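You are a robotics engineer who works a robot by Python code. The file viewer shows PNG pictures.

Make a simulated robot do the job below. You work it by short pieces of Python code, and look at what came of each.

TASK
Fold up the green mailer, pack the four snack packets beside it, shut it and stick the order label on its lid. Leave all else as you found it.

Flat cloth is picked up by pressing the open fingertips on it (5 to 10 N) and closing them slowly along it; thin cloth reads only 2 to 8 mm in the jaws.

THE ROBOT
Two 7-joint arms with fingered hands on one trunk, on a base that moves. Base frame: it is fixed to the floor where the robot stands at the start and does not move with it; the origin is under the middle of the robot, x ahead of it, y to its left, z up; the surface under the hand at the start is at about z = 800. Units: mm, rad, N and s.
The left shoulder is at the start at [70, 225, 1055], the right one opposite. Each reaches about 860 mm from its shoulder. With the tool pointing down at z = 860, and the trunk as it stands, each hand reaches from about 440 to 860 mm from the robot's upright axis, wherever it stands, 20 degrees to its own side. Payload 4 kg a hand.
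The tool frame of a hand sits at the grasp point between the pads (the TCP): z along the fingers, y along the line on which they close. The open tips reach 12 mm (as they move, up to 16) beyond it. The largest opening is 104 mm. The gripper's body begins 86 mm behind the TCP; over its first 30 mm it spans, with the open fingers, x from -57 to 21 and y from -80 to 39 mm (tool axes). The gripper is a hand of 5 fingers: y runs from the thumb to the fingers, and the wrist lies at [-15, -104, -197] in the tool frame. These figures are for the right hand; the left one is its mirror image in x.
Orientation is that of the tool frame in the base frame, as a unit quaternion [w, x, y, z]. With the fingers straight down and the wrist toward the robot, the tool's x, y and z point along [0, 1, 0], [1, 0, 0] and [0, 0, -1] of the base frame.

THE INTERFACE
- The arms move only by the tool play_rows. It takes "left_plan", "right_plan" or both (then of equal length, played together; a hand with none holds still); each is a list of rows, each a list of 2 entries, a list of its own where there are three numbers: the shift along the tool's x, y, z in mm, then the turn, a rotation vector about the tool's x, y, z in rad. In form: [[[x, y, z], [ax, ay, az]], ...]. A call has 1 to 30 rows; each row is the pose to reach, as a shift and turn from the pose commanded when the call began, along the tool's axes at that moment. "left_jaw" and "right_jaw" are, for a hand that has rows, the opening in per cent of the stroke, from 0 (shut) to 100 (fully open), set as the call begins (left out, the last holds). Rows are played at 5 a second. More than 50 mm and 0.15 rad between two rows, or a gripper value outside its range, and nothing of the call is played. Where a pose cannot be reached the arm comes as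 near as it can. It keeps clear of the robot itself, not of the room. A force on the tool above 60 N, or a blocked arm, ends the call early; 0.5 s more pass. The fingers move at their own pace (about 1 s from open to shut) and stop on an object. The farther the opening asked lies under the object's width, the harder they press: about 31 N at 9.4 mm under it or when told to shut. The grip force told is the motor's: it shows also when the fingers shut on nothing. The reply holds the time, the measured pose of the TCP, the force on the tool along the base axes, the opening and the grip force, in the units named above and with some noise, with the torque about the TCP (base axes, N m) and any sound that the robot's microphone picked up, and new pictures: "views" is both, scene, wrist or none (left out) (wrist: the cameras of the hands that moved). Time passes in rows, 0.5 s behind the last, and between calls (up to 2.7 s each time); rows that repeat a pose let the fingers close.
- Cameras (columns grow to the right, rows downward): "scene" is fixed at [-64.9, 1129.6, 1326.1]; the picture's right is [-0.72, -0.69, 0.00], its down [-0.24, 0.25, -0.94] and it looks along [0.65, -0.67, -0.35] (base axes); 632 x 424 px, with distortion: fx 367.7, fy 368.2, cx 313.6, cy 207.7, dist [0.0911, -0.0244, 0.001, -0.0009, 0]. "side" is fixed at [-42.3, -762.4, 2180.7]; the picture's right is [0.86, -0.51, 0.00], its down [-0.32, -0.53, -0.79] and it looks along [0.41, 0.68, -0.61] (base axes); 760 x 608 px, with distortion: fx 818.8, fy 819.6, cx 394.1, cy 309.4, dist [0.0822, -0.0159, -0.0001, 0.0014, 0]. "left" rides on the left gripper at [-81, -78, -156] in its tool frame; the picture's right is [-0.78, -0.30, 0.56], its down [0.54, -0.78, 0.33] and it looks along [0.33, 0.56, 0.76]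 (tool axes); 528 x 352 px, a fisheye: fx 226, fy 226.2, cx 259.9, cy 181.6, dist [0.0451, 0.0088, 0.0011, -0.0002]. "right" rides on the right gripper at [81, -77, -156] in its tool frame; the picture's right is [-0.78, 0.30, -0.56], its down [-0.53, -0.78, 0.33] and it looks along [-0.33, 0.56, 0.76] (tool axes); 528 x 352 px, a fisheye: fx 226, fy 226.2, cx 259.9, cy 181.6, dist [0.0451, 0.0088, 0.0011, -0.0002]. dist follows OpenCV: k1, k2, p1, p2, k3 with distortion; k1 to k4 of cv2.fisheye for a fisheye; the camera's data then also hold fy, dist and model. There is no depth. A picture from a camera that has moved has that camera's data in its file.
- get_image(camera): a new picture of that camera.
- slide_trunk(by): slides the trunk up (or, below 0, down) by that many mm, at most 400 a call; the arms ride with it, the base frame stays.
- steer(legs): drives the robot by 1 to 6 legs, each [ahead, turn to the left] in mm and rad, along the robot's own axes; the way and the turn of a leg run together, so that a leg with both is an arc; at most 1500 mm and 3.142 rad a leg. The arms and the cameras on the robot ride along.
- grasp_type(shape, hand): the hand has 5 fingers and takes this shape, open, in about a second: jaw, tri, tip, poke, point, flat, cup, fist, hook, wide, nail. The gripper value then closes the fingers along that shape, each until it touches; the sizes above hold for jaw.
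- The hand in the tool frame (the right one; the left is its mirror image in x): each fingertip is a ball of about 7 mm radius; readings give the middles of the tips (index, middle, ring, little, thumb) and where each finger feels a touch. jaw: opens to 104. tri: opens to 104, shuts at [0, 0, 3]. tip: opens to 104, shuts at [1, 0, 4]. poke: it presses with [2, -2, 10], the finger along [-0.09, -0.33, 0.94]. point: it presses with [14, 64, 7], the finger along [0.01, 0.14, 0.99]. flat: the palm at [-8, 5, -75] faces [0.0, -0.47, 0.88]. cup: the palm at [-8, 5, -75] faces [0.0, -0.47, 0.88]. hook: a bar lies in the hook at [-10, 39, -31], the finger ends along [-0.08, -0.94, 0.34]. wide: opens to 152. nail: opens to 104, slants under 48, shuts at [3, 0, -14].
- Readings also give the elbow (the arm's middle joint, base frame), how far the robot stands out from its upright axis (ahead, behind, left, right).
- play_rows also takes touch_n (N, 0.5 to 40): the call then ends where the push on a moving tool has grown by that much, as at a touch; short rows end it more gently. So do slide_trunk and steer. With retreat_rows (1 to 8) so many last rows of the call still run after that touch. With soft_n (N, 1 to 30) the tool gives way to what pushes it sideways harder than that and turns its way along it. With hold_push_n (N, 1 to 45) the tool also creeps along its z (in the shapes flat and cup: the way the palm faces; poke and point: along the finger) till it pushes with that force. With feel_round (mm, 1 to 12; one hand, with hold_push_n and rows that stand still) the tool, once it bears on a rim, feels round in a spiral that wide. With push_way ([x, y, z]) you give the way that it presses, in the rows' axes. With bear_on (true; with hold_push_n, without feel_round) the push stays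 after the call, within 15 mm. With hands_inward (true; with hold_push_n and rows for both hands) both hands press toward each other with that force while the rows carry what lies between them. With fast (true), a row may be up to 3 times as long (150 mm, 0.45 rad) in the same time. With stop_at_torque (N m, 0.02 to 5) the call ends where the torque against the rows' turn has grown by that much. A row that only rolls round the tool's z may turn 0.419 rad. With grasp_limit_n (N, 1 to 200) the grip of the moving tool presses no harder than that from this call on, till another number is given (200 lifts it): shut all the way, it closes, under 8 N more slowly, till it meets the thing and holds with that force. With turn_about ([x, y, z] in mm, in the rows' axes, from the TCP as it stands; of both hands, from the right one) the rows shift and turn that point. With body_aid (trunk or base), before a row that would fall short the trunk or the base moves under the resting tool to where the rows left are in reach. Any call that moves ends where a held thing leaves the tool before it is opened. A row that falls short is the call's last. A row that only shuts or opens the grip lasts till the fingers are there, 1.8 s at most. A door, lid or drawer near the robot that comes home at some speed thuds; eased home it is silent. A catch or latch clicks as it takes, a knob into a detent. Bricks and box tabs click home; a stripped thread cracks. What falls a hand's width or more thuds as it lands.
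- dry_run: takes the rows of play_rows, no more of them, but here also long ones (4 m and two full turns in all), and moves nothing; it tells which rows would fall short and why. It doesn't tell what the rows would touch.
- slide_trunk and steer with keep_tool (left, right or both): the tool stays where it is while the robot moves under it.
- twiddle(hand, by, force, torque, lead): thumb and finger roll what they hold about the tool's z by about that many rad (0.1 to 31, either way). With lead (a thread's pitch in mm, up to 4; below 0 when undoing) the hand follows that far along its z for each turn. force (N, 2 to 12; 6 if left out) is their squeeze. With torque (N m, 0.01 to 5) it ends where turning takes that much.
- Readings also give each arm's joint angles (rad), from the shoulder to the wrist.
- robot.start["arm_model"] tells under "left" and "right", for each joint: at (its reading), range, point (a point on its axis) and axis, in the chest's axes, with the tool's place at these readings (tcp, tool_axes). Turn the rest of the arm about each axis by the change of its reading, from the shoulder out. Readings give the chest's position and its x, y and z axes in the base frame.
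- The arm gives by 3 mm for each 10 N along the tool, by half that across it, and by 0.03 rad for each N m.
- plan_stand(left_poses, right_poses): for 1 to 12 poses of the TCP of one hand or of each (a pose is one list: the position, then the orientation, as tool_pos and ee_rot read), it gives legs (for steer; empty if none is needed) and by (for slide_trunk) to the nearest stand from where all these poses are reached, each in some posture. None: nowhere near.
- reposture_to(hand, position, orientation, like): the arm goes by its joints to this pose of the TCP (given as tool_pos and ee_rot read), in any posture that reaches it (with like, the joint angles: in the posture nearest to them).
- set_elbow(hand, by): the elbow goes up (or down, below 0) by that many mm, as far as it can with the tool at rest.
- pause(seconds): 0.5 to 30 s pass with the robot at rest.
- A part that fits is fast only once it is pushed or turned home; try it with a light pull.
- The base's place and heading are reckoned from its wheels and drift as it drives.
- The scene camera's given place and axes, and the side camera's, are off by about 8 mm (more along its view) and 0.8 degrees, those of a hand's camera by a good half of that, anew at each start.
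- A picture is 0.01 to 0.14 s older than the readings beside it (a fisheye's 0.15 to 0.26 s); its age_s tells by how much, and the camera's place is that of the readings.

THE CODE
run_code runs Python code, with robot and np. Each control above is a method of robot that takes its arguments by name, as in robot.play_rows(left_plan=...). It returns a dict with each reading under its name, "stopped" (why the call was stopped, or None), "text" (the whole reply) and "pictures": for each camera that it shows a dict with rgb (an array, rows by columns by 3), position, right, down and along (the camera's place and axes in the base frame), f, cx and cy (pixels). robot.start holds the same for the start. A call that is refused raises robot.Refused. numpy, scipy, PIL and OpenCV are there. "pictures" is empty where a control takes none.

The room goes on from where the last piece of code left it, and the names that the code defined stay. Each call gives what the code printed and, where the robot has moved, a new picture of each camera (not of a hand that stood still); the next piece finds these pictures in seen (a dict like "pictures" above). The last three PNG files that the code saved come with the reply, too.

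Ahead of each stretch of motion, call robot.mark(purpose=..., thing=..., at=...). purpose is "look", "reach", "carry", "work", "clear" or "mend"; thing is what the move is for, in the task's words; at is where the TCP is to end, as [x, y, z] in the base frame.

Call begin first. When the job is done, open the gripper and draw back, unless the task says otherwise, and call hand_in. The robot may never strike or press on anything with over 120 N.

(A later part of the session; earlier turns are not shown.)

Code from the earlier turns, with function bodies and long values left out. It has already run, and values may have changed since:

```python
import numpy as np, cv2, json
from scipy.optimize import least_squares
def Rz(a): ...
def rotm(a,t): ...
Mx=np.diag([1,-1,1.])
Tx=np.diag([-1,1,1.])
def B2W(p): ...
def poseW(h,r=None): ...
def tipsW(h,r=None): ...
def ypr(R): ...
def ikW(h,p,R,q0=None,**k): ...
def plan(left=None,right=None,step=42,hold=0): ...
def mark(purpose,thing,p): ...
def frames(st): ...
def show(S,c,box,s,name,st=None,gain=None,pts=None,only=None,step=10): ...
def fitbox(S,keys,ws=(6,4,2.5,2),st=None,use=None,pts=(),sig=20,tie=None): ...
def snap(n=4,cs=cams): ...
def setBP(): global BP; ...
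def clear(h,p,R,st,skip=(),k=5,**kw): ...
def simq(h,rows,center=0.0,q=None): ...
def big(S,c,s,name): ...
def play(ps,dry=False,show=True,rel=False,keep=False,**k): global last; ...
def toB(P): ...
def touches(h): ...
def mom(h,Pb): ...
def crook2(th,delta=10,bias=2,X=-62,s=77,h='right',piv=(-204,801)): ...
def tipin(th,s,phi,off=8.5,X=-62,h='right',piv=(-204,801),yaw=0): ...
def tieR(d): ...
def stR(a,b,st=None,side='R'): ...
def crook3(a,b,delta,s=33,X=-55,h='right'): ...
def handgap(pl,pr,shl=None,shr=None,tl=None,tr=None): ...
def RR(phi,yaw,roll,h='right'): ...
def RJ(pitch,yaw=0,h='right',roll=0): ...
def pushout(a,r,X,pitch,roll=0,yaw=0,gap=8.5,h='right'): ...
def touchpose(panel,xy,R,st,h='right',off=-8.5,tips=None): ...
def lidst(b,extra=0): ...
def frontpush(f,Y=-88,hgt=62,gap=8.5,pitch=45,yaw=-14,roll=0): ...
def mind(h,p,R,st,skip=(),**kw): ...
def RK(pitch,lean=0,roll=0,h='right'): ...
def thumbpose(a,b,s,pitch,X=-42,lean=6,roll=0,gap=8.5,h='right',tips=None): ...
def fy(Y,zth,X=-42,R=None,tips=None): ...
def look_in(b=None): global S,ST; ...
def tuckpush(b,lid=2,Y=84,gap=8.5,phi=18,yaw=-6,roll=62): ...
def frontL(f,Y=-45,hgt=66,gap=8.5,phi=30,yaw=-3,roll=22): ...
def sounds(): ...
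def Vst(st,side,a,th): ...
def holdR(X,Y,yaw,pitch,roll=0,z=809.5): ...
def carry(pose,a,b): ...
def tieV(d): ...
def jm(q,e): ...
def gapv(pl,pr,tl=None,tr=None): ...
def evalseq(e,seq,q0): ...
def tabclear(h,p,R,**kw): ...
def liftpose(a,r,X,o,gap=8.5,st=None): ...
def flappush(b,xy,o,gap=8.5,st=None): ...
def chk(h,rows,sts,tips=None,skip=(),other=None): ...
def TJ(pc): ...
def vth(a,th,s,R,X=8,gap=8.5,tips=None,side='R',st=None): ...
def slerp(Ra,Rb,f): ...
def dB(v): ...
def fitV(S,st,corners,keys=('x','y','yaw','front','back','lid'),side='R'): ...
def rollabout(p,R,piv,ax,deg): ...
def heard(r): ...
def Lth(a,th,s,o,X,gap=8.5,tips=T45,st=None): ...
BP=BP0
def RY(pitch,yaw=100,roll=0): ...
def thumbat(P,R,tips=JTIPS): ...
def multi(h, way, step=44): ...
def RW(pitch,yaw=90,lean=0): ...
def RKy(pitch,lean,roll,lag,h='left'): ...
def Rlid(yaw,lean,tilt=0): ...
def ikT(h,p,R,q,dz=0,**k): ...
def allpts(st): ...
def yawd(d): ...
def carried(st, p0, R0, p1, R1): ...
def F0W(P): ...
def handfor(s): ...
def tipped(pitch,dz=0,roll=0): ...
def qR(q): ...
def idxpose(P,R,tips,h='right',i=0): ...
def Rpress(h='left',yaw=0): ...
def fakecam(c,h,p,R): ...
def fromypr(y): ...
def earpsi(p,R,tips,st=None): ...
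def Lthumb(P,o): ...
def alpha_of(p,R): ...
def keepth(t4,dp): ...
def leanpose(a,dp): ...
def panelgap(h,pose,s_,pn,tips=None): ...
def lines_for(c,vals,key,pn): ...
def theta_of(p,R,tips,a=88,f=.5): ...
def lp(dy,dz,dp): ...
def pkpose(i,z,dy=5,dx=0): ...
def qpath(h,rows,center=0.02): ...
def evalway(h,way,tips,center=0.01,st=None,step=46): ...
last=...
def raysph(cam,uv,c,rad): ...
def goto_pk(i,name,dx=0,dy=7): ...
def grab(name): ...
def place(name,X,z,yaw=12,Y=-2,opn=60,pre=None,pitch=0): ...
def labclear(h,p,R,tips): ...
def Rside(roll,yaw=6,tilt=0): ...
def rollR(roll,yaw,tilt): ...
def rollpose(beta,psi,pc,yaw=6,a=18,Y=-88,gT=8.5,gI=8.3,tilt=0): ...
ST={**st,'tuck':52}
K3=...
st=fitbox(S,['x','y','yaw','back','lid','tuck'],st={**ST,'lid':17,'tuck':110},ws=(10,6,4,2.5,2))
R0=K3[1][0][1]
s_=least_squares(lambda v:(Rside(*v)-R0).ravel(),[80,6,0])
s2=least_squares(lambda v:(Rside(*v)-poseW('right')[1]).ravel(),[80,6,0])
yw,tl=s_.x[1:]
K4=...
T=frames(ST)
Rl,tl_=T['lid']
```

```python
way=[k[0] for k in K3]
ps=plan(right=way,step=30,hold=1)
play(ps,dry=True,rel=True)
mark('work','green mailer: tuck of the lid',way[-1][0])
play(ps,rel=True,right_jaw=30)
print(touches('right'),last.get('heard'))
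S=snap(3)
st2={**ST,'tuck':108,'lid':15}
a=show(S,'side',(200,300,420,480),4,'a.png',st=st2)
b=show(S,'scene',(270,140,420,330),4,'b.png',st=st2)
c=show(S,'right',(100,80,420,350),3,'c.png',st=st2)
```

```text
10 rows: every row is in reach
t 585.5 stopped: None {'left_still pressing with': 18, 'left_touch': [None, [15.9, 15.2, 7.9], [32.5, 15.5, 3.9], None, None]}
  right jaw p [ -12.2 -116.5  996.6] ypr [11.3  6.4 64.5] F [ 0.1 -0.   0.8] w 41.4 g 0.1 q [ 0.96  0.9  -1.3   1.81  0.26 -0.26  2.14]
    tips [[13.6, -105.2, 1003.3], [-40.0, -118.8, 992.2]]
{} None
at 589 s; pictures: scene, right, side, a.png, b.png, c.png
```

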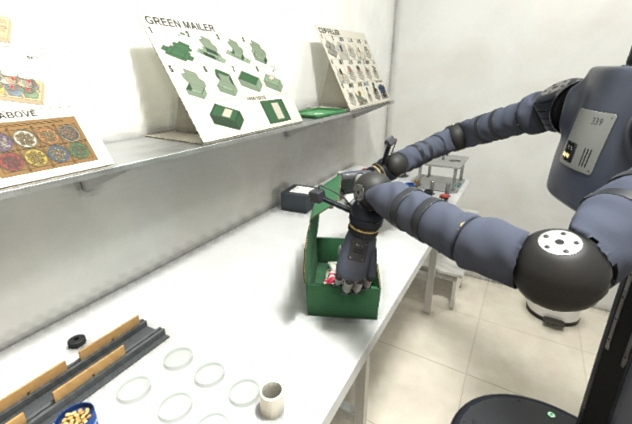

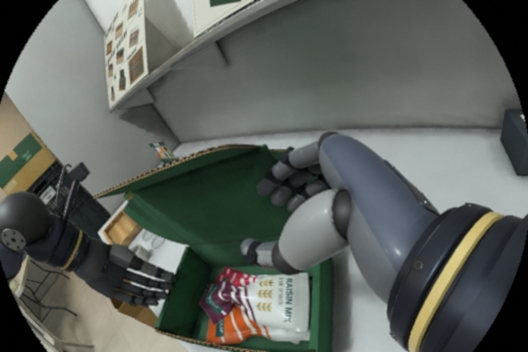

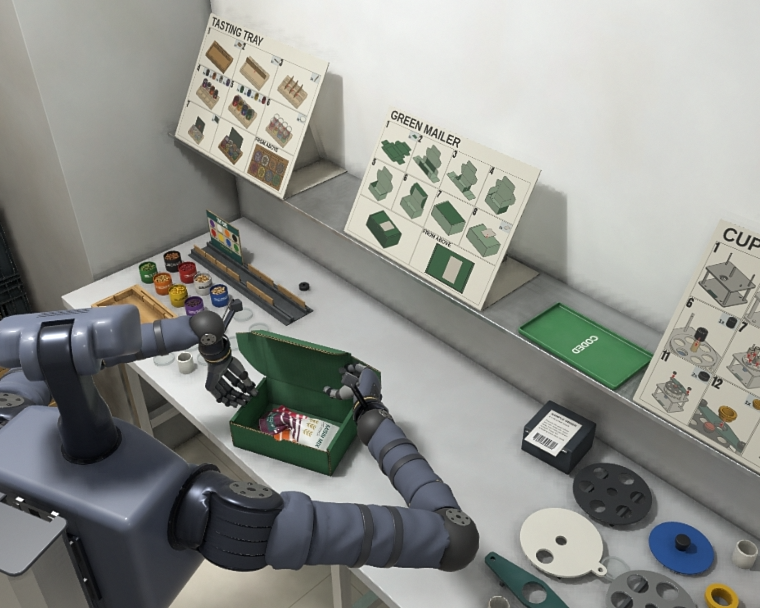

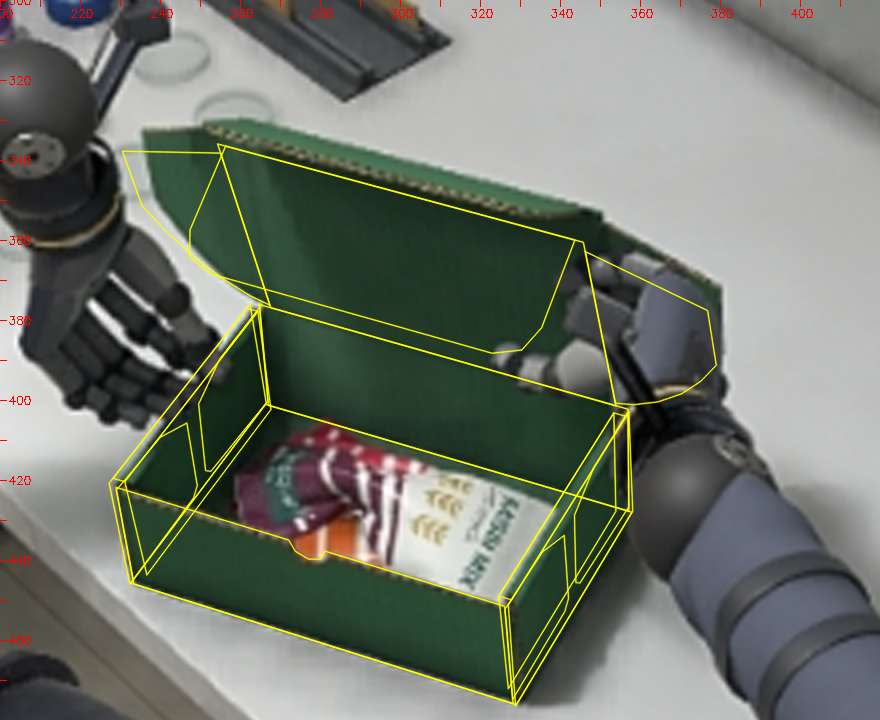

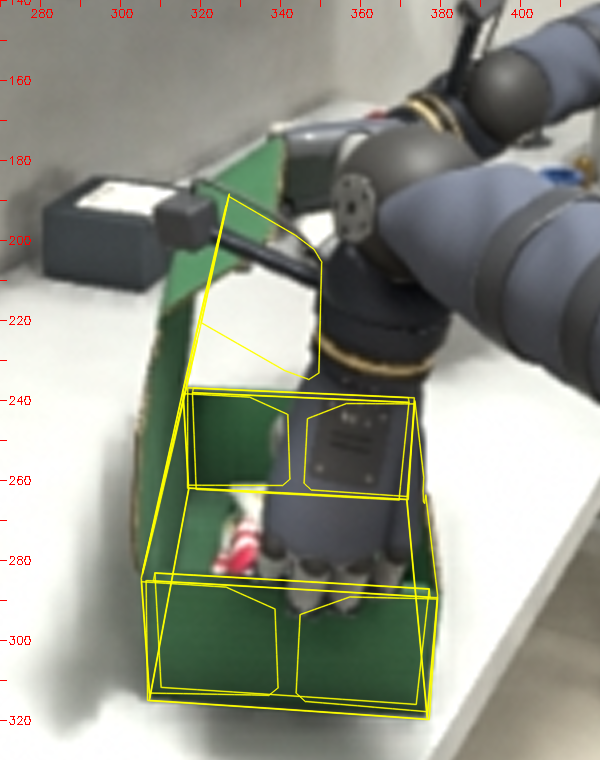

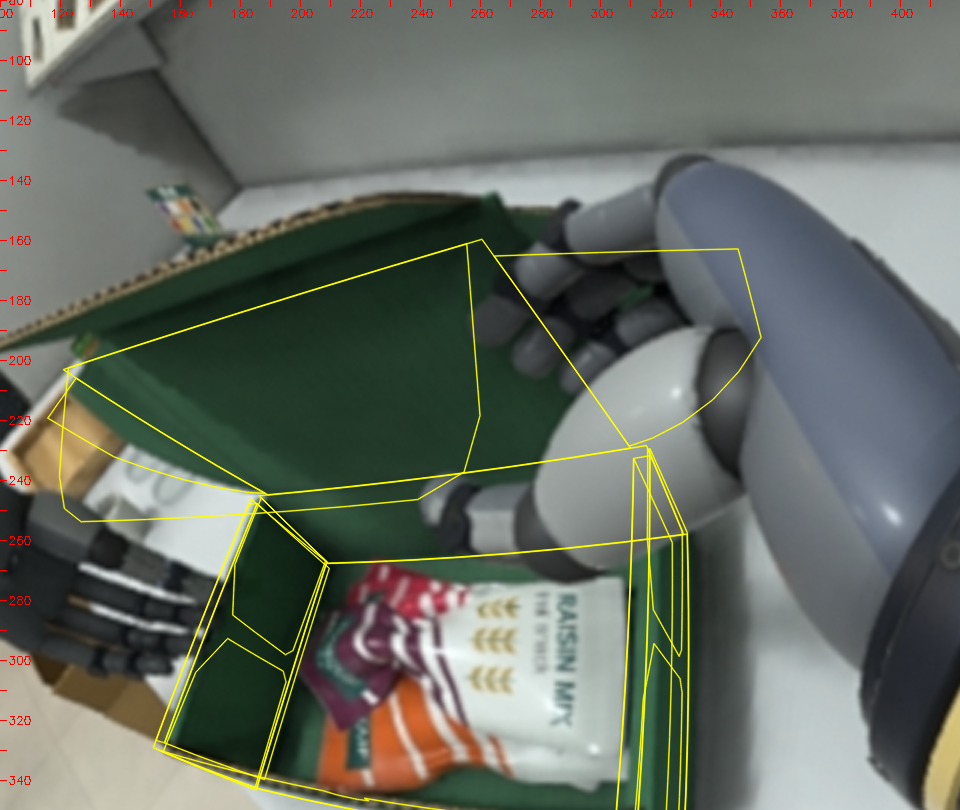

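```python
st=fitbox(S,['lid','tuck'],st={**ST,'lid':2,'tuck':48},use=['side','scene'])
st=fitbox(S,['x','y','yaw','lid','tuck','flapL','flapR'],st=st,ws=(3,2),use=['side','scene','left'])
a=show(S,'side',(200,300,420,480),4,'a.png',st=st)
b=show(S,'scene',(270,140,420,330),4,'b.png',st=st)
c=show(S,'left',(150,40,480,350),3,'c.png',st=st)
```

```text
{'lid': 6.1, 'tuck': 52.1} med res 0.23
  edges {'base': 53, 'front': 52, 'lid': 46, 'tuck': 52, 'flapL': 40, 'earFL': 17, 'outL': 53, 'topL': 7, 'flapR': 9, 'outR': 10, 'back': 10, 'earBL': 9, 'earBR': 4, 'topR': 8, 'inR': 8}
{'x': -65.6, 'y': -30.6, 'yaw': 24.2, 'lid': 6.3, 'tuck': 51.9, 'flapL': -1.1, 'flapR': 4.1} med res 0.17
  edges {'base': 57, 'front': 52, 'lid': 53, 'tuck': 60, 'flapL': 40, 'earFL': 18, 'outL': 66, 'topL': 7, 'flapR': 9, 'outR': 10, 'back': 14, 'earBL': 14, 'earBR': 3, 'topR': 8, 'inR': 8}
at 589 s; pictures: a.png, b.png, c.png
```

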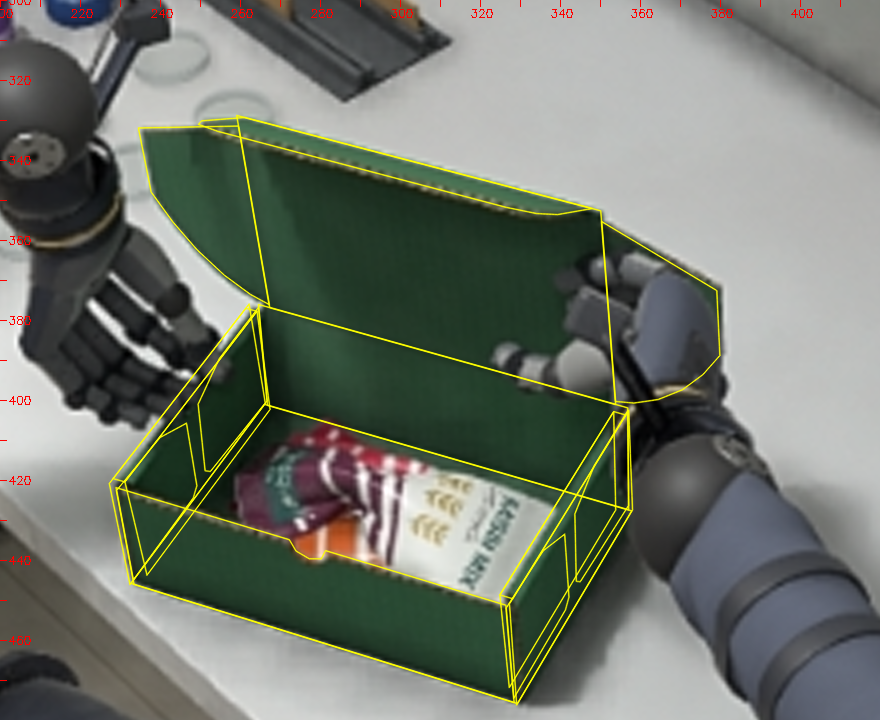

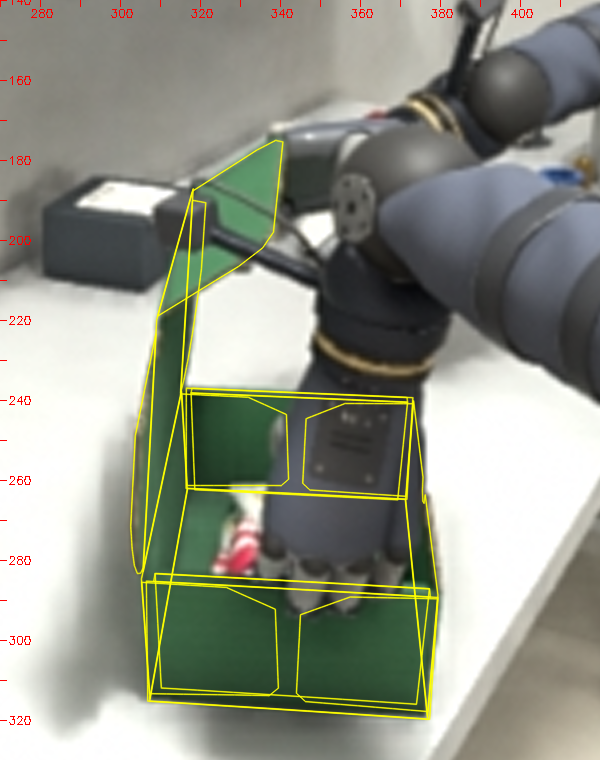

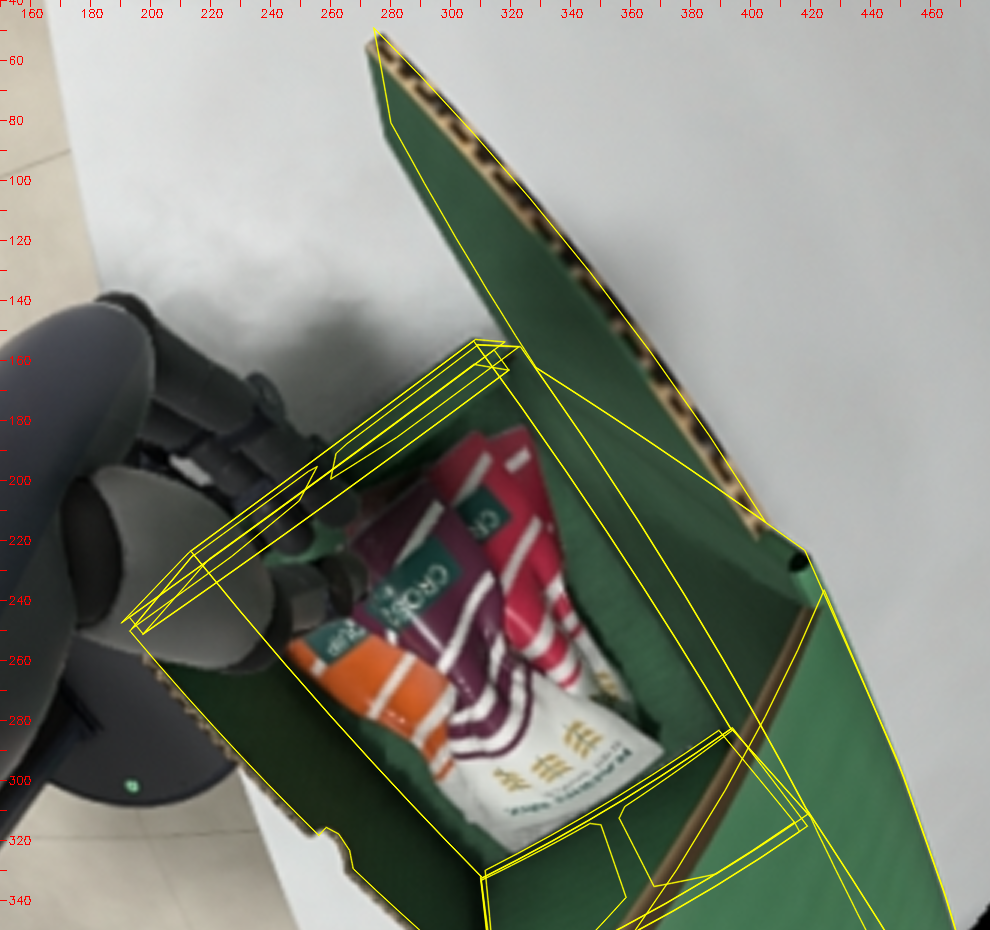

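```python
ST.update({k:float(st[k]) for k in('x','y','yaw','lid','tuck')});ST['flapL']=0;ST['flapR']=0;setBP()
def stF(beta,phi,base=None,**k): 
    b=base or ST
    return {**b,'lid':90-b['back']+beta,'flapL':phi,'flapR':phi,**k}
def flappose(h,beta,phi,s=116,d=36,gam=35,tau=10,rho=0,dz=0,back=0,side=0,base=None):
    stt=stF(beta,phi,base);Rf,tf=frames(stt)['flapR' if h=='right' else 'flapL']
    # flap's own axes (right one): u=+x, e=-y, m=+z
    g=np.radians(gam);z=-np.array([np.cos(g),-np.sin(g),0]);y=np.array([0,0,-1.]);x=np.cross(y,z)
    R=np.c_[x,y,z]@rotm([1,0,0],np.radians(tau))@rotm([0,0,1],np.radians(rho))
    P=np.array([155.5+s,-111-d,0.])-R@np.array([0,-side,3.3+back])
    if h=='left': R=Mx@R@Tx;P=P*[1,-1,1]
    return Rf@P+tf+[0,0,dz],Rf@R
print(Mx,Tx)
for tau in (10,-10):
    p,R=flappose('right',3,0,tau=tau,rho=10);print(tau,(Rz(-BP[2])@R).round(2).tolist(),toB(p+R@[-15,-104,-197]).round(0),toB(p+TJ(0)@R.T).round(0).tolist())
```

```text
[[ 1.  0.  0.]
 [ 0. -1.  0.]
 [ 0.  0.  1.]] [[-1.  0.  0.]
 [ 0.  1.  0.]
 [ 0.  0.  1.]]
10 [[0.14, 0.98, -0.13], [0.82, -0.04, 0.56], [0.55, -0.19, -0.81]] [  -2. -268. 1170.] [[83.0, -142.0, 996.0], [81.0, -156.0, 987.0], [80.0, -171.0, 981.0], [81.0, -191.0, 983.0], [68.0, -147.0, 997.0]]
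-10 [[0.14, 0.97, 0.22], [0.79, -0.24, 0.56], [0.6, 0.09, -0.8]] [ -70. -247. 1136.] [[83.0, -144.0, 999.0], [81.0, -157.0, 989.0], [79.0, -172.0, 982.0], [76.0, -191.0, 983.0], [68.0, -145.0, 995.0]]
at 589 s; pictures: none, as the robot has not moved
```

```python
TP=TJ(0).copy();TP[:4,1]+=1;TP[4,1]=-7.8
def ev(seq,verbose=True,q0=None):
    q={h:np.array((q0 or {}).get(h,last[h+'_joint angles'])) for h in('left','right')}
    for a in seq:
        stt=stF(a['beta'],a['phi']);P={h:flappose(h,**a) for h in q};o=''
        for h in q:
            qq,e,m,pts=ikW(h,*P[h],q[h],it=60,center=0.01);q[h]=qq
            o+=' %s jm %.2f e %.0f q %s el %s'%(h[0],jm(qq,e),e,qq.round(2),toB(pts[3]).round(0))
        print(a,'wrist',toB(P['right'][0]+P['right'][1]@[-15,-104,-197]).round(0),'gap %.0f'%gapv(P['left'],P['right'],TP,TP))
        print('    ',clear('right',*P['right'],stt,tips=TP,k=7,skip=('tip0','tip1','thtip')))
        print('    ',o)
seq=[dict(beta=3,phi=0,gam=40,tau=5,rho=0),dict(beta=4,phi=30,gam=40,tau=8,rho=8),dict(beta=5,phi=65,gam=40,tau=15,rho=5),dict(beta=7,phi=100,gam=40,tau=22,rho=0),dict(beta=25,phi=100,gam=36,tau=22,rho=0),dict(beta=45,phi=98,gam=30,tau=22,rho=0)]
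ev(seq)
```

```text
{'beta': 3, 'phi': 0, 'gam': 40, 'tau': 5, 'rho': 0} wrist [ -18. -293. 1140.] gap 269
     tip2/flapR 2 th/flapR 4 f1/flapR 5 tip3/flapR 7 f0/flapR 10 f2/flapR 14 f3/flapR 20
      l jm 1.01 e 0 q [ 1.13  0.86 -1.18  1.5   1.45 -0.71  0.75] el [-280.  461. 1136.] r jm -0.01 e 1 q [ 1.95  0.51 -2.57  1.36  0.41  0.28  2.51] el [-258. -381. 1318.]
{'beta': 4, 'phi': 30, 'gam': 40, 'tau': 8, 'rho': 8} wrist [ -90. -223. 1147.] gap 263
     tip2/flapR -2 f1/flapR 4 th/flapR 4 tip3/flapR 4 f2/flapR 11 f0/flapR 11 f3/flapR 18
      l jm 0.68 e 0 q [ 1.06  0.86 -1.15  1.84  0.7  -1.05  1.9 ] el [-287.  462. 1121.] r jm 0.31 e 0 q [ 1.88  0.67 -2.26  1.73  0.79 -0.55  2.43] el [-279. -420. 1295.]
{'beta': 5, 'phi': 65, 'gam': 40, 'tau': 15, 'rho': 5} wrist [-128. -143. 1143.] gap 190
     tip2/flapR -1 th/flapR 3 tip3/flapR 6 f1/flapR 6 f0/flapR 13 f2/flapR 14 f3/flapR 20
      l jm 0.47 e 0 q [ 0.97  0.67 -1.09  1.94  0.38 -1.54  2.44] el [-267.  414. 1081.] r jm 0.19 e 0 q [ 1.58  0.64 -1.84  1.86  0.65 -1.21  2.81] el [-263. -412. 1223.]
{'beta': 7, 'phi': 100, 'gam': 40, 'tau': 22, 'rho': 0} wrist [-136.  -57. 1133.] gap 17
     th/flapR 1 tip2/flapR 2 tip3/flapR 9 f1/flapR 9 f0/flapR 14 f2/flapR 18 th/tuck 24
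      l jm 0.08 e 0 q [ 0.86  0.37 -1.    1.85  0.06 -1.93  2.73] el [-253.  325. 1029.] r jm 0.06 e 0 q [ 1.12  0.4  -1.31  1.79  0.32 -1.81  2.94] el [-252. -342. 1094.]
{'beta': 25, 'phi': 100, 'gam': 36, 'tau': 22, 'rho': 0} wrist [-198.  -59. 1068.] gap 21
     th/flapR 2 tip2/flapR 2 f1/flapR 9 tip3/flapR 10 f0/flapR 14 f2/flapR 18 th/tuck 19
      l jm 0.23 e 0 q [ 0.55  0.35 -0.94  1.97 -0.39 -1.78  2.74] el [-322.  324.  964.] r jm 0.16 e 0 q [ 0.71  0.38 -1.11  1.93 -0.25 -1.74  2.85] el [-324. -333.  994.]
{'beta': 45, 'phi': 98, 'gam': 30, 'tau': 22, 'rho': 0} wrist [-243.  -67.  983.] gap 39
     tip2/flapR 2 th/flapR 2 tip3/outR 8 tip3/topR 8 tip3/inR 8 f1/flapR 9 f3/topR 10
      l jm 0.13 e 0 q [ 0.25  0.34 -0.89  1.95 -0.82 -1.46  2.87] el [-407.  324.  922.] r jm 0.11 e 0 q [ 0.34  0.35 -0.97  1.91 -0.75 -1.42  2.89] el [-418. -319.  931.]
at 589 s; pictures: none, as the robot has not moved
```

```python
T35_=TJ(33)
def wayF(h):
    w=[]
    if h=='left':
        p,R=poseW('left');w+=[(p+[0,0,26]+dB([-2,3,0]),R)]
        w+=[flappose(h,3,0,gam=42,tau=-12,rho=22,back=25,side=-52)]
    else:
        w+=[flappose(h,3,0,gam=56,tau=-14,rho=8,back=18,side=-50)]
    w+=[flappose(h,3,0,gam=46,tau=-8,rho=8,back=48,side=-24),flappose(h,3,0,gam=43,tau=-3,rho=4,back=36,side=0)]
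    return w
ps=plan(left=wayF('left'),right=wayF('right'),step=42)
for h in ps:
    qs=simq(h,ps[h],center=0.01)
    print(h)
    for (p,R),(q,e,pts) in zip(ps[h],qs):
        print(toB(p).round(0),q.round(2),round(e,1),clear(h,p,R,ST,tips=T35_,k=3))
play(ps,dry=True)
```

```text
left
[  2. 113. 918.] [ 1.1   0.64 -1.2   1.63  1.1  -1.52  2.49] 0.0 tip1/topL 11 tip1/outL 11 tip2/topL 11
[  3. 118. 949.] [ 1.15  0.67 -1.19  1.67  1.11 -1.55  2.47] 0.0 tip2/outL 42 tip2/topL 42 tip1/topL 42
[  5. 121. 967.] [ 1.17  0.7  -1.19  1.74  1.07 -1.52  2.43] 0.0 th/tuck 45 f0/flapL 49 tip0/flapL 49
[  6. 123. 978.] [ 1.18  0.74 -1.2   1.8   1.02 -1.48  2.38] 0.0 f0/flapL 43 tip0/flapL 43 th/tuck 45
[  8. 125. 986.] [ 1.18  0.77 -1.21  1.85  0.96 -1.42  2.33] 0.0 f0/flapL 39 tip0/flapL 39 th/tuck 46
[  9. 127. 993.] [ 1.17  0.81 -1.22  1.9   0.9  -1.36  2.27] 0.0 f0/flapL 34 tip0/flapL 34 tip0/lid 46
[ 11. 129. 998.] [ 1.16  0.85 -1.23  1.93  0.84 -1.29  2.21] 0.0 f0/flapL 30 tip0/flapL 30 tip0/lid 43
[  13.  132. 1003.] [ 1.15  0.88 -1.23  1.96  0.78 -1.21  2.15] 0.0 f0/flapL 26 tip0/flapL 26 f1/flapL 39
[  15.  135. 1008.] [ 1.13  0.92 -1.23  1.98  0.73 -1.12  2.08] 0.0 f0/flapL 23 tip0/flapL 23 f1/flapL 34
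[  18.  140. 1013.] [ 1.12  0.96 -1.23  1.99  0.7  -1.02  2.  ] 0.0 tip0/flapL 22 f0/flapL 23 f1/flapL 30
[  22.  145. 1019.] [ 1.11  1.   -1.23  1.98  0.69 -0.91  1.9 ] 0.0 tip0/flapL 21 f0/flapL 25 tip1/flapL 25
[  31.  162. 1025.] [ 1.11  1.05 -1.24  1.93  0.79 -0.73  1.73] 0.0 tip1/flapL 18 tip0/flapL 20 tip2/flapL 20
[  43.  179. 1029.] [ 1.15  1.09 -1.28  1.83  1.   -0.55  1.45] 0.0 tip1/flapL 16 tip2/flapL 19 tip0/flapL 23
[  61.  177. 1026.] [ 1.21  1.04 -1.32  1.71  1.21 -0.53  1.19] 0.0 tip1/flapL 14 tip2/flapL 16 tip0/flapL 21
[  72.  174. 1024.] [ 1.24  0.99 -1.33  1.64  1.31 -0.56  1.06] 0.0 tip1/flapL 18 tip2/flapL 20 tip0/flapL 24
right
[  14. -106.  997.] [ 0.96  0.91 -1.3   1.81  0.28 -0.27  2.13] 0.0 f0/flapR 22 tip0/flapR 22 f2/flapR 23
[  15. -117.  997.] [ 0.98  0.93 -1.32  1.82  0.32 -0.28  2.11] 0.0 f0/flapR 21 tip0/flapR 21 f2/flapR 23
[  16. -129.  999.] [ 1.02  0.95 -1.35  1.82  0.37 -0.3   2.08] 0.0 f0/flapR 20 tip0/flapR 20 f2/flapR 22
[  19. -140. 1000.] [ 1.07  0.98 -1.39  1.82  0.44 -0.31  2.05] 0.0 f0/flapR 19 tip0/flapR 19 f2/flapR 21
[  22. -151. 1003.] [ 1.14  0.99 -1.44  1.82  0.51 -0.32  1.99] 0.0 tip0/flapR 18 f0/flapR 18 f2/flapR 19
[  26. -158. 1007.] [ 1.21  1.   -1.5   1.81  0.6  -0.33  1.93] 0.0 tip0/flapR 16 tip1/flapR 17 f1/flapR 17
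[  29. -164. 1013.] [ 1.29  1.   -1.57  1.8   0.7  -0.34  1.85] 0.0 tip1/flapR 15 tip0/flapR 16 tip2/flapR 18
[  32. -169. 1019.] [ 1.38  1.   -1.64  1.79  0.81 -0.34  1.76] 0.0 tip1/flapR 14 tip2/flapR 17 tip0/flapR 18
[  35. -173. 1024.] [ 1.45  1.   -1.7   1.77  0.93 -0.34  1.65] 0.0 tip1/flapR 15 tip2/flapR 18 tip0/flapR 20
[  39. -177. 1028.] [ 1.52  0.98 -1.75  1.74  1.07 -0.34  1.53] 0.0 tip1/flapR 17 tip2/flapR 19 tip0/flapR 23
[  46. -180. 1029.] [ 1.56  0.96 -1.8   1.7   1.21 -0.34  1.39] 0.0 tip1/flapR 16 tip2/flapR 19 tip0/flapR 23
[  53. -180. 1028.] [ 1.58  0.93 -1.81  1.64  1.36 -0.34  1.23] 0.0 tip1/flapR 14 tip2/flapR 18 tip0/flapR 22
[  62. -177. 1027.] [ 1.57  0.9  -1.8   1.59  1.5  -0.35  1.07] 0.0 tip1/flapR 15 tip2/flapR 17 tip0/flapR 22
[  68. -175. 1025.] [ 1.55  0.88 -1.76  1.54  1.59 -0.38  0.95] 0.0 tip1/flapR 17 tip2/flapR 18 tip0/flapR 22
[  72. -174. 1024.] [ 1.53  0.86 -1.73  1.52  1.62 -0.39  0.89] 0.0 tip1/flapR 18 tip2/flapR 20 tip0/flapR 24
15 rows: every row is in reach
at 591 s; pictures: scene, side
```

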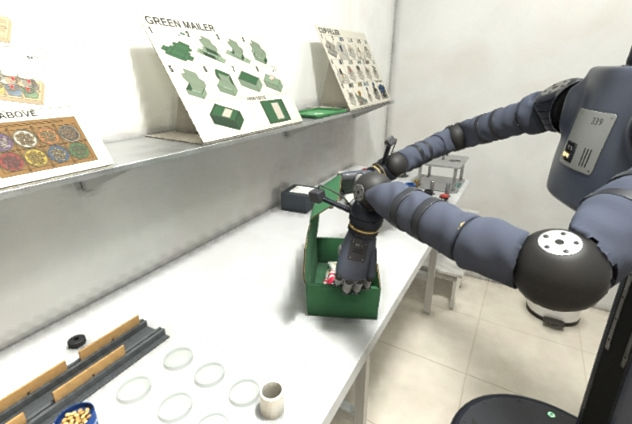

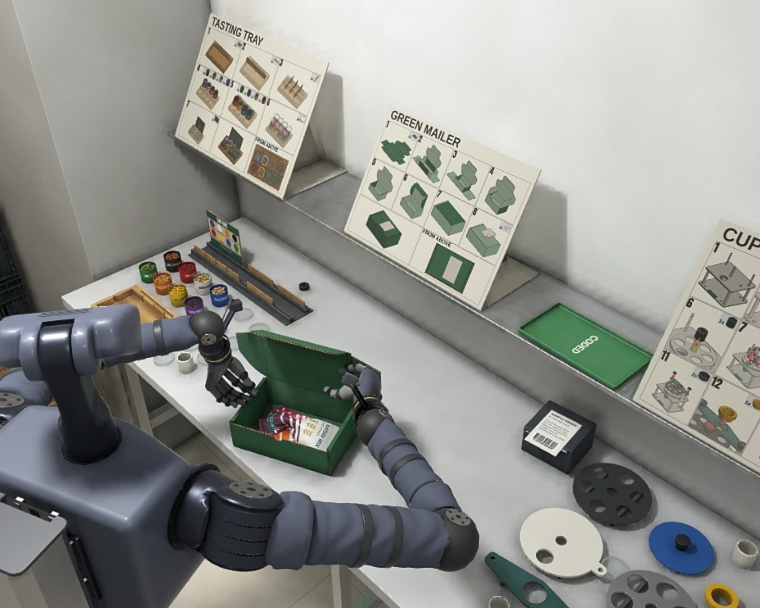

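```python
p,R=poseW('left');wl=[(p+[0,0,24]+dB([-2,3,0]),R),slerp((p+[0,0,60]+dB([0,8,0]),R),(p+[0,0,60]+dB([0,8,0]),flappose('left',3,0,gam=42,tau=-12,rho=22)[1]),.2) if False else (p+[0,0,60]+dB([0,8,0]),R)]
pa=flappose('right',3,0,gam=56,tau=-17,rho=10,back=2,side=-54)
ps=plan(left=wl,right=[pa],step=30)
for h in ps:
    qs=simq(h,ps[h],center=0.01)
    for (p,R),(q,e,pts) in zip(ps[h],qs):
        print(h,toB(p).round(0),q.round(2),round(e,1),clear(h,p,R,ST,k=3))
```

```text
left [  1. 114. 919.] [ 1.1   0.64 -1.2   1.63  1.1  -1.52  2.49] 0.0 tip2/topL 18 tip2/outL 18 tip2/inL 19
left [  2. 116. 939.] [ 1.14  0.65 -1.19  1.64  1.13 -1.55  2.49] 0.0 tip2/topL 38 tip2/outL 38 tip2/inL 39
left [  3. 119. 959.] [ 1.17  0.66 -1.18  1.65  1.16 -1.58  2.49] 0.0 wrist/tuck 45 th/tuck 47 palm/tuck 56
right [  17. -111.  996.] [ 0.97  0.91 -1.3   1.82  0.29 -0.32  2.13] 0.0 f0/flapR 16 tip0/flapR 16 f2/flapR 20
right [  20. -122.  995.] [ 0.99  0.92 -1.31  1.84  0.32 -0.38  2.12] 0.0 f0/flapR 14 tip0/flapR 14 f1/flapR 18
right [  23. -133.  994.] [ 1.01  0.93 -1.31  1.85  0.35 -0.44  2.1 ] 0.0 f0/flapR 11 tip0/flapR 11 f1/flapR 16
at 591 s; pictures: none, as the robot has not moved
```

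```python
pa=flappose('right',3,0,gam=56,tau=-16,rho=10,back=4,side=-57)
ps=plan(left=wl,right=[pa],step=30)
mark('reach','green mailer: side flaps of the lid',flappose('right',3,0,gam=40,tau=-4,rho=3)[0])
play(ps)
S=snap(3)
st=fitbox(S,['x','y','yaw','lid','tuck'],st=ST,ws=(3,2),use=['side','scene'])
```

```text
t 592.9 stopped: None 
  left jaw p [-110.7   80.5  956.8] ypr [104.3 -39.4 -13. ] F [-0.2 -0.6  0.6] w 4.9 g 0.0 q [ 1.15  0.66 -1.15  1.66  1.14 -1.6   2.48]
    tips [[-105.3, 88.2, 948.8], [-107.7, 70.2, 961.7]]
  right jaw p [   8.2 -145.4  992.2] ypr [ 5.4  3.2 58.5] F [ 0.4  0.1 -0.3] w 41.4 g 0.1 q [ 1.07  0.95 -1.39  1.85  0.34 -0.41  2.15]
    tips [[35.3, -136.4, 996.8], [-19.9, -145.0, 989.0]]
{'x': -65.0, 'y': -32.1, 'yaw': 24.0, 'lid': 6.2, 'tuck': 52.0} med res 0.25
  edges {'base': 56, 'front': 59, 'back': 12, 'lid': 53, 'tuck': 62, 'flapL': 39, 'earFL': 17, 'outL': 64, 'topL': 18, 'flapR': 13, 'earBR': 6, 'outR': 10, 'earBL': 9, 'topR': 6, 'inR': 6}
at 596 s; pictures: scene, right, left, side
```

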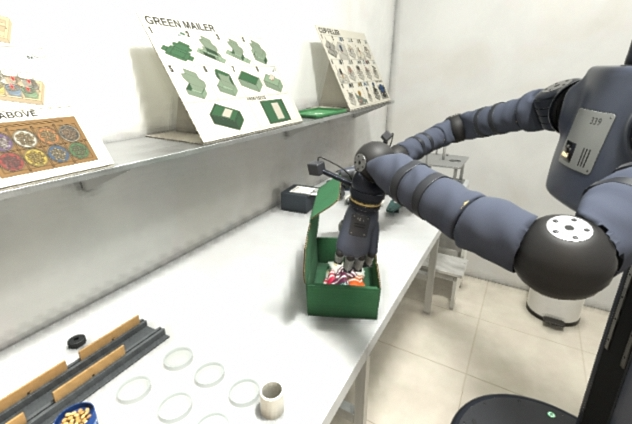

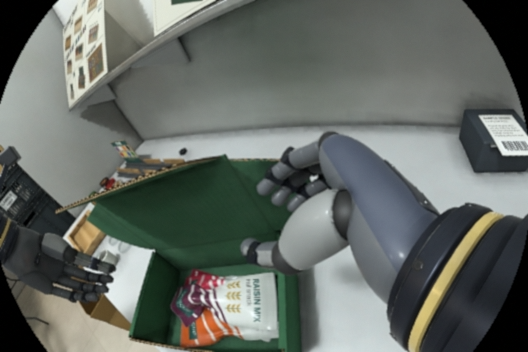

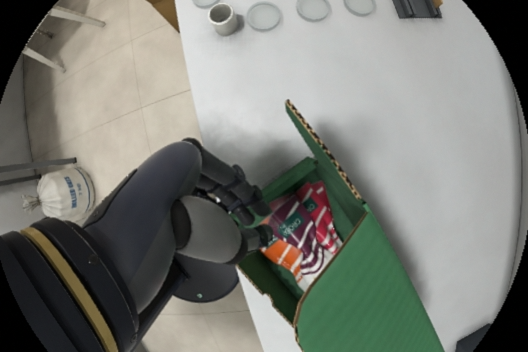

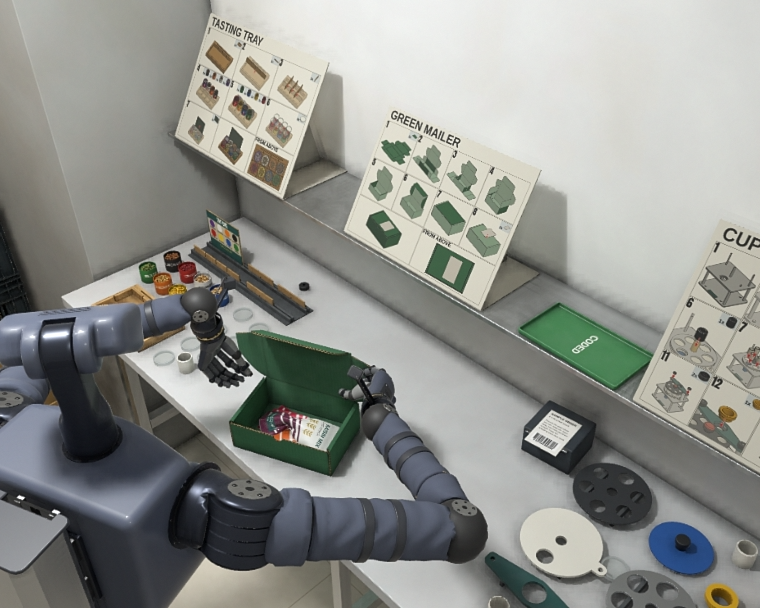

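```python
ST.update({k:float(st[k]) for k in('x','y','yaw','lid','tuck')});setBP()
G0=dict(s=116,d=36)
def wayF(h):
    w=[]
    if h=='left': w+=[flappose(h,3,0,gam=40,tau=-14,rho=18,back=28,side=-48,**G0)]
    w+=[flappose(h,3,0,gam=44,tau=-12,rho=9,back=44,side=-27,**G0),flappose(h,3,0,gam=41,tau=-6,rho=5,back=32,side=-1,**G0),flappose(h,3,0,gam=40,tau=-3,rho=3,**G0)]
    return w
ps=plan(left=wayF('left'),right=wayF('right'),step=42)
for h in ps:
    qs=simq(h,ps[h],center=0.01)
    print(h)
    for (p,R),(q,e,pts) in zip(ps[h],qs):
        print(toB(p).round(0),q.round(2),round(e,1),clear(h,p,R,ST,tips=TJ(30),k=3))
play(ps,dry=True);
```

```text
left
[  4. 122. 959.] [ 1.16  0.67 -1.17  1.68  1.12 -1.58  2.47] 0.0 th/tuck 46 wrist/tuck 48 tip2/topL 53
[  4. 122. 964.] [ 1.17  0.69 -1.2   1.73  1.06 -1.55  2.44] 0.0 th/tuck 47 f0/flapL 50 tip0/flapL 50
[  5. 123. 969.] [ 1.18  0.71 -1.22  1.79  1.   -1.52  2.4 ] 0.0 f0/flapL 46 tip0/flapL 46 th/tuck 48
[  6. 124. 975.] [ 1.19  0.74 -1.24  1.84  0.93 -1.47  2.35] 0.0 f0/flapL 43 tip0/flapL 43 th/tuck 49
[  7. 126. 981.] [ 1.18  0.77 -1.25  1.89  0.87 -1.42  2.3 ] 0.0 f0/flapL 38 tip0/flapL 38 tip0/lid 49
[  9. 128. 987.] [ 1.18  0.81 -1.26  1.93  0.8  -1.36  2.25] 0.0 f0/flapL 34 tip0/flapL 34 tip0/lid 46
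[ 11. 131. 993.] [ 1.17  0.85 -1.27  1.97  0.74 -1.28  2.18] 0.0 f0/flapL 30 tip0/flapL 30 tip0/lid 44
[ 13. 135. 999.] [ 1.15  0.89 -1.27  1.99  0.69 -1.19  2.12] 0.0 f0/flapL 26 tip0/flapL 26 f1/flapL 38
[  16.  139. 1006.] [ 1.14  0.93 -1.27  2.01  0.64 -1.09  2.05] 0.0 f0/flapL 24 tip0/flapL 24 f1/flapL 32
[  20.  144. 1012.] [ 1.12  0.98 -1.26  2.01  0.61 -0.98  1.97] 0.0 tip0/flapL 22 f0/flapL 24 tip1/flapL 28
[  25.  152. 1019.] [ 1.11  1.03 -1.26  2.    0.6  -0.84  1.88] 0.0 tip0/flapL 21 tip1/flapL 23 tip2/flapL 25
[  37.  172. 1025.] [ 1.13  1.08 -1.28  1.91  0.74 -0.62  1.7 ] 0.0 tip1/flapL 17 tip2/flapL 19 tip0/flapL 21
[  63.  172. 1023.] [ 1.24  1.03 -1.37  1.76  1.01 -0.56  1.38] 0.0 tip1/flapL 11 tip2/flapL 12 tip0/flapL 17
[  75.  159. 1009.] [ 1.27  0.96 -1.41  1.66  1.15 -0.55  1.2 ] 0.0 tip2/flapL 14 tip1/flapL 15 thtip/flapL 15
[ 75. 149. 998.] [ 1.25  0.93 -1.41  1.63  1.15 -0.54  1.19] 0.0 tip2/flapL 14 tip1/flapL 14 tip0/flapL 16
right
[  21. -137.  996.] [ 1.09  0.96 -1.4   1.86  0.38 -0.42  2.12] 0.0 f0/flapR 17 tip0/flapR 17 f2/flapR 22
[  21. -144. 1002.] [ 1.14  0.98 -1.43  1.87  0.45 -0.44  2.06] 0.0 f0/flapR 19 tip0/flapR 19 f2/flapR 22
[  22. -151. 1008.] [ 1.19  0.99 -1.46  1.87  0.52 -0.45  2.  ] 0.0 tip0/flapR 21 f2/flapR 22 tip2/flapR 22
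[  24. -157. 1014.] [ 1.25  1.   -1.5   1.87  0.59 -0.46  1.93] 0.0 tip0/flapR 21 tip1/flapR 22 tip2/flapR 23
[  27. -163. 1019.] [ 1.3   1.01 -1.53  1.86  0.67 -0.47  1.85] 0.0 tip1/flapR 21 tip0/flapR 22 tip2/flapR 22
[  31. -168. 1023.] [ 1.34  1.   -1.55  1.84  0.74 -0.48  1.78] 0.0 tip1/flapR 19 tip2/flapR 21 tip0/flapR 22
[  37. -172. 1025.] [ 1.38  0.99 -1.58  1.81  0.81 -0.48  1.7 ] 0.0 tip1/flapR 17 tip2/flapR 19 tip0/flapR 21
[  45. -174. 1025.] [ 1.41  0.97 -1.61  1.77  0.9  -0.47  1.6 ] 0.0 tip1/flapR 13 tip2/flapR 16 tip0/flapR 19
[  54. -175. 1024.] [ 1.45  0.95 -1.65  1.71  1.02 -0.44  1.48] 0.0 tip1/flapR 10 tip2/flapR 14 tip0/flapR 17
[  62. -174. 1023.] [ 1.48  0.92 -1.68  1.65  1.14 -0.42  1.35] 0.0 tip1/flapR 11 tip2/flapR 14 tip0/flapR 18
[  69. -171. 1022.] [ 1.5   0.89 -1.69  1.6   1.26 -0.42  1.22] 0.0 tip1/flapR 14 tip2/flapR 14 tip0/flapR 19
[  72. -165. 1017.] [ 1.49  0.86 -1.69  1.57  1.34 -0.42  1.13] 0.0 tip1/flapR 13 tip2/flapR 13 tip0/flapR 16
[  74. -157. 1008.] [ 1.47  0.84 -1.68  1.54  1.36 -0.42  1.08] 0.0 tip2/flapR 13 tip1/flapR 14 tip0/flapR 15
[  75. -152. 1001.] [ 1.46  0.82 -1.68  1.53  1.37 -0.42  1.06] 0.0 tip2/flapR 14 tip1/flapR 14 tip0/flapR 16
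[  75. -149.  998.] [ 1.44  0.81 -1.67  1.52  1.37 -0.42  1.05] 0.0 tip2/flapR 14 tip1/flapR 14 tip0/flapR 16
15 rows: every row is in reach
at 598 s; pictures: scene, side
```

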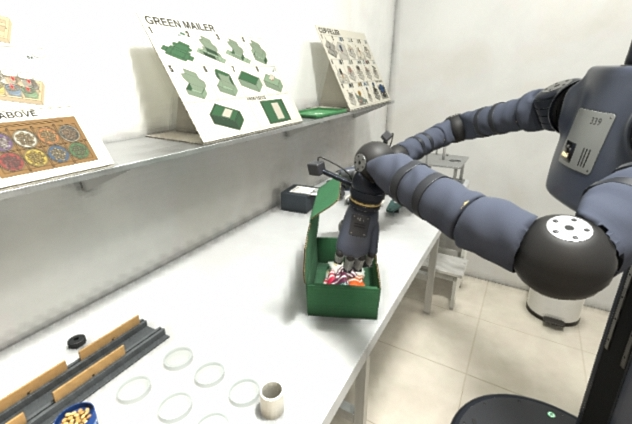

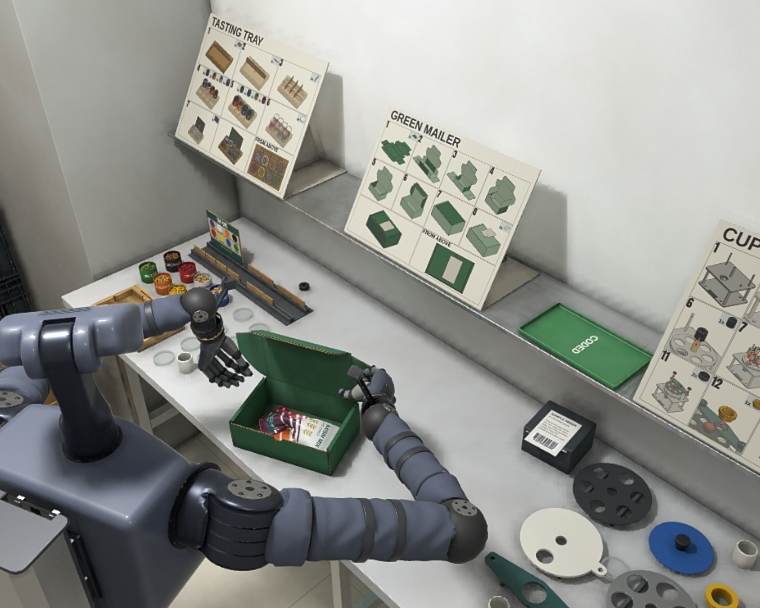

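```python
def wayF(h):
    w=[]
    if h=='left': w+=[flappose(h,3,0,gam=40,tau=-13,rho=15,back=34,side=-46,**G0)]
    w+=[flappose(h,3,0,gam=43,tau=-10,rho=8,back=48,side=-25,**G0),flappose(h,3,0,gam=41,tau=-6,rho=5,back=35,side=-1,**G0),flappose(h,3,0,gam=40,tau=-3,rho=3,**G0)]
    return w
ps=plan(left=wayF('left'),right=wayF('right'),step=40)
for h in ps: print(h,len(ps[h]),[round(mind(h,p,R,ST,tips=TJ(30))[0]) for p,R in ps[h]])
play(ps,rel=True,left_jaw=30,right_jaw=30,grasp_limit_n=200)
S=snap(3)
st=fitbox(S,['x','y','yaw','lid','tuck'],st=ST,ws=(3,2),use=['side','scene'])
a=show(S,'left',(120,60,420,330),3,'a.png',st=st)
b=show(S,'right',(110,60,410,330),3,'b.png',st=st)
```

```text
left 15 [47, 48, 47, 44, 40, 36, 32, 28, 25, 24, 23, 21, 14, 14, 14]
right 15 [18, 21, 24, 25, 25, 24, 22, 19, 16, 14, 15, 13, 14, 14, 14]
t 603.5 stopped: None 
  left jaw p [-58.7 134.3 996.1] ypr [ 28.2   3.2 -40.1] F [ 0.9  0.5 -0.3] w 29.8 g 0.0 q [ 1.25  0.93 -1.41  1.64  1.15 -0.55  1.18]
    tips [[-35.8, 137.7, 997.8], [-79.1, 121.6, 992.4]]
  right jaw p [  63.2 -138.   999.4] ypr [19.9  3.7 40.4] F [ 0.3 -0.1 -0.7] w 41.4 g 0.0 q [ 1.62  0.79 -1.93  1.53  1.43 -0.29  1.13]
    tips [[87.0, -121.9, 1002.0], [36.1, -145.3, 995.1]]
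{'x': -65.0, 'y': -32.8, 'yaw': 23.9, 'lid': 6.1, 'tuck': 51.8} med res 0.29
  edges {'base': 54, 'front': 67, 'back': 18, 'lid': 38, 'tuck': 59, 'flapL': 22, 'earFL': 17, 'outL': 61, 'topL': 15, 'flapR': 18, 'earFR': 6, 'earBR': 10, 'outR': 27, 'earBL': 9, 'topR': 9, 'inR': 9}
at 607 s; pictures: scene, right, left, side, a.png, b.png
```

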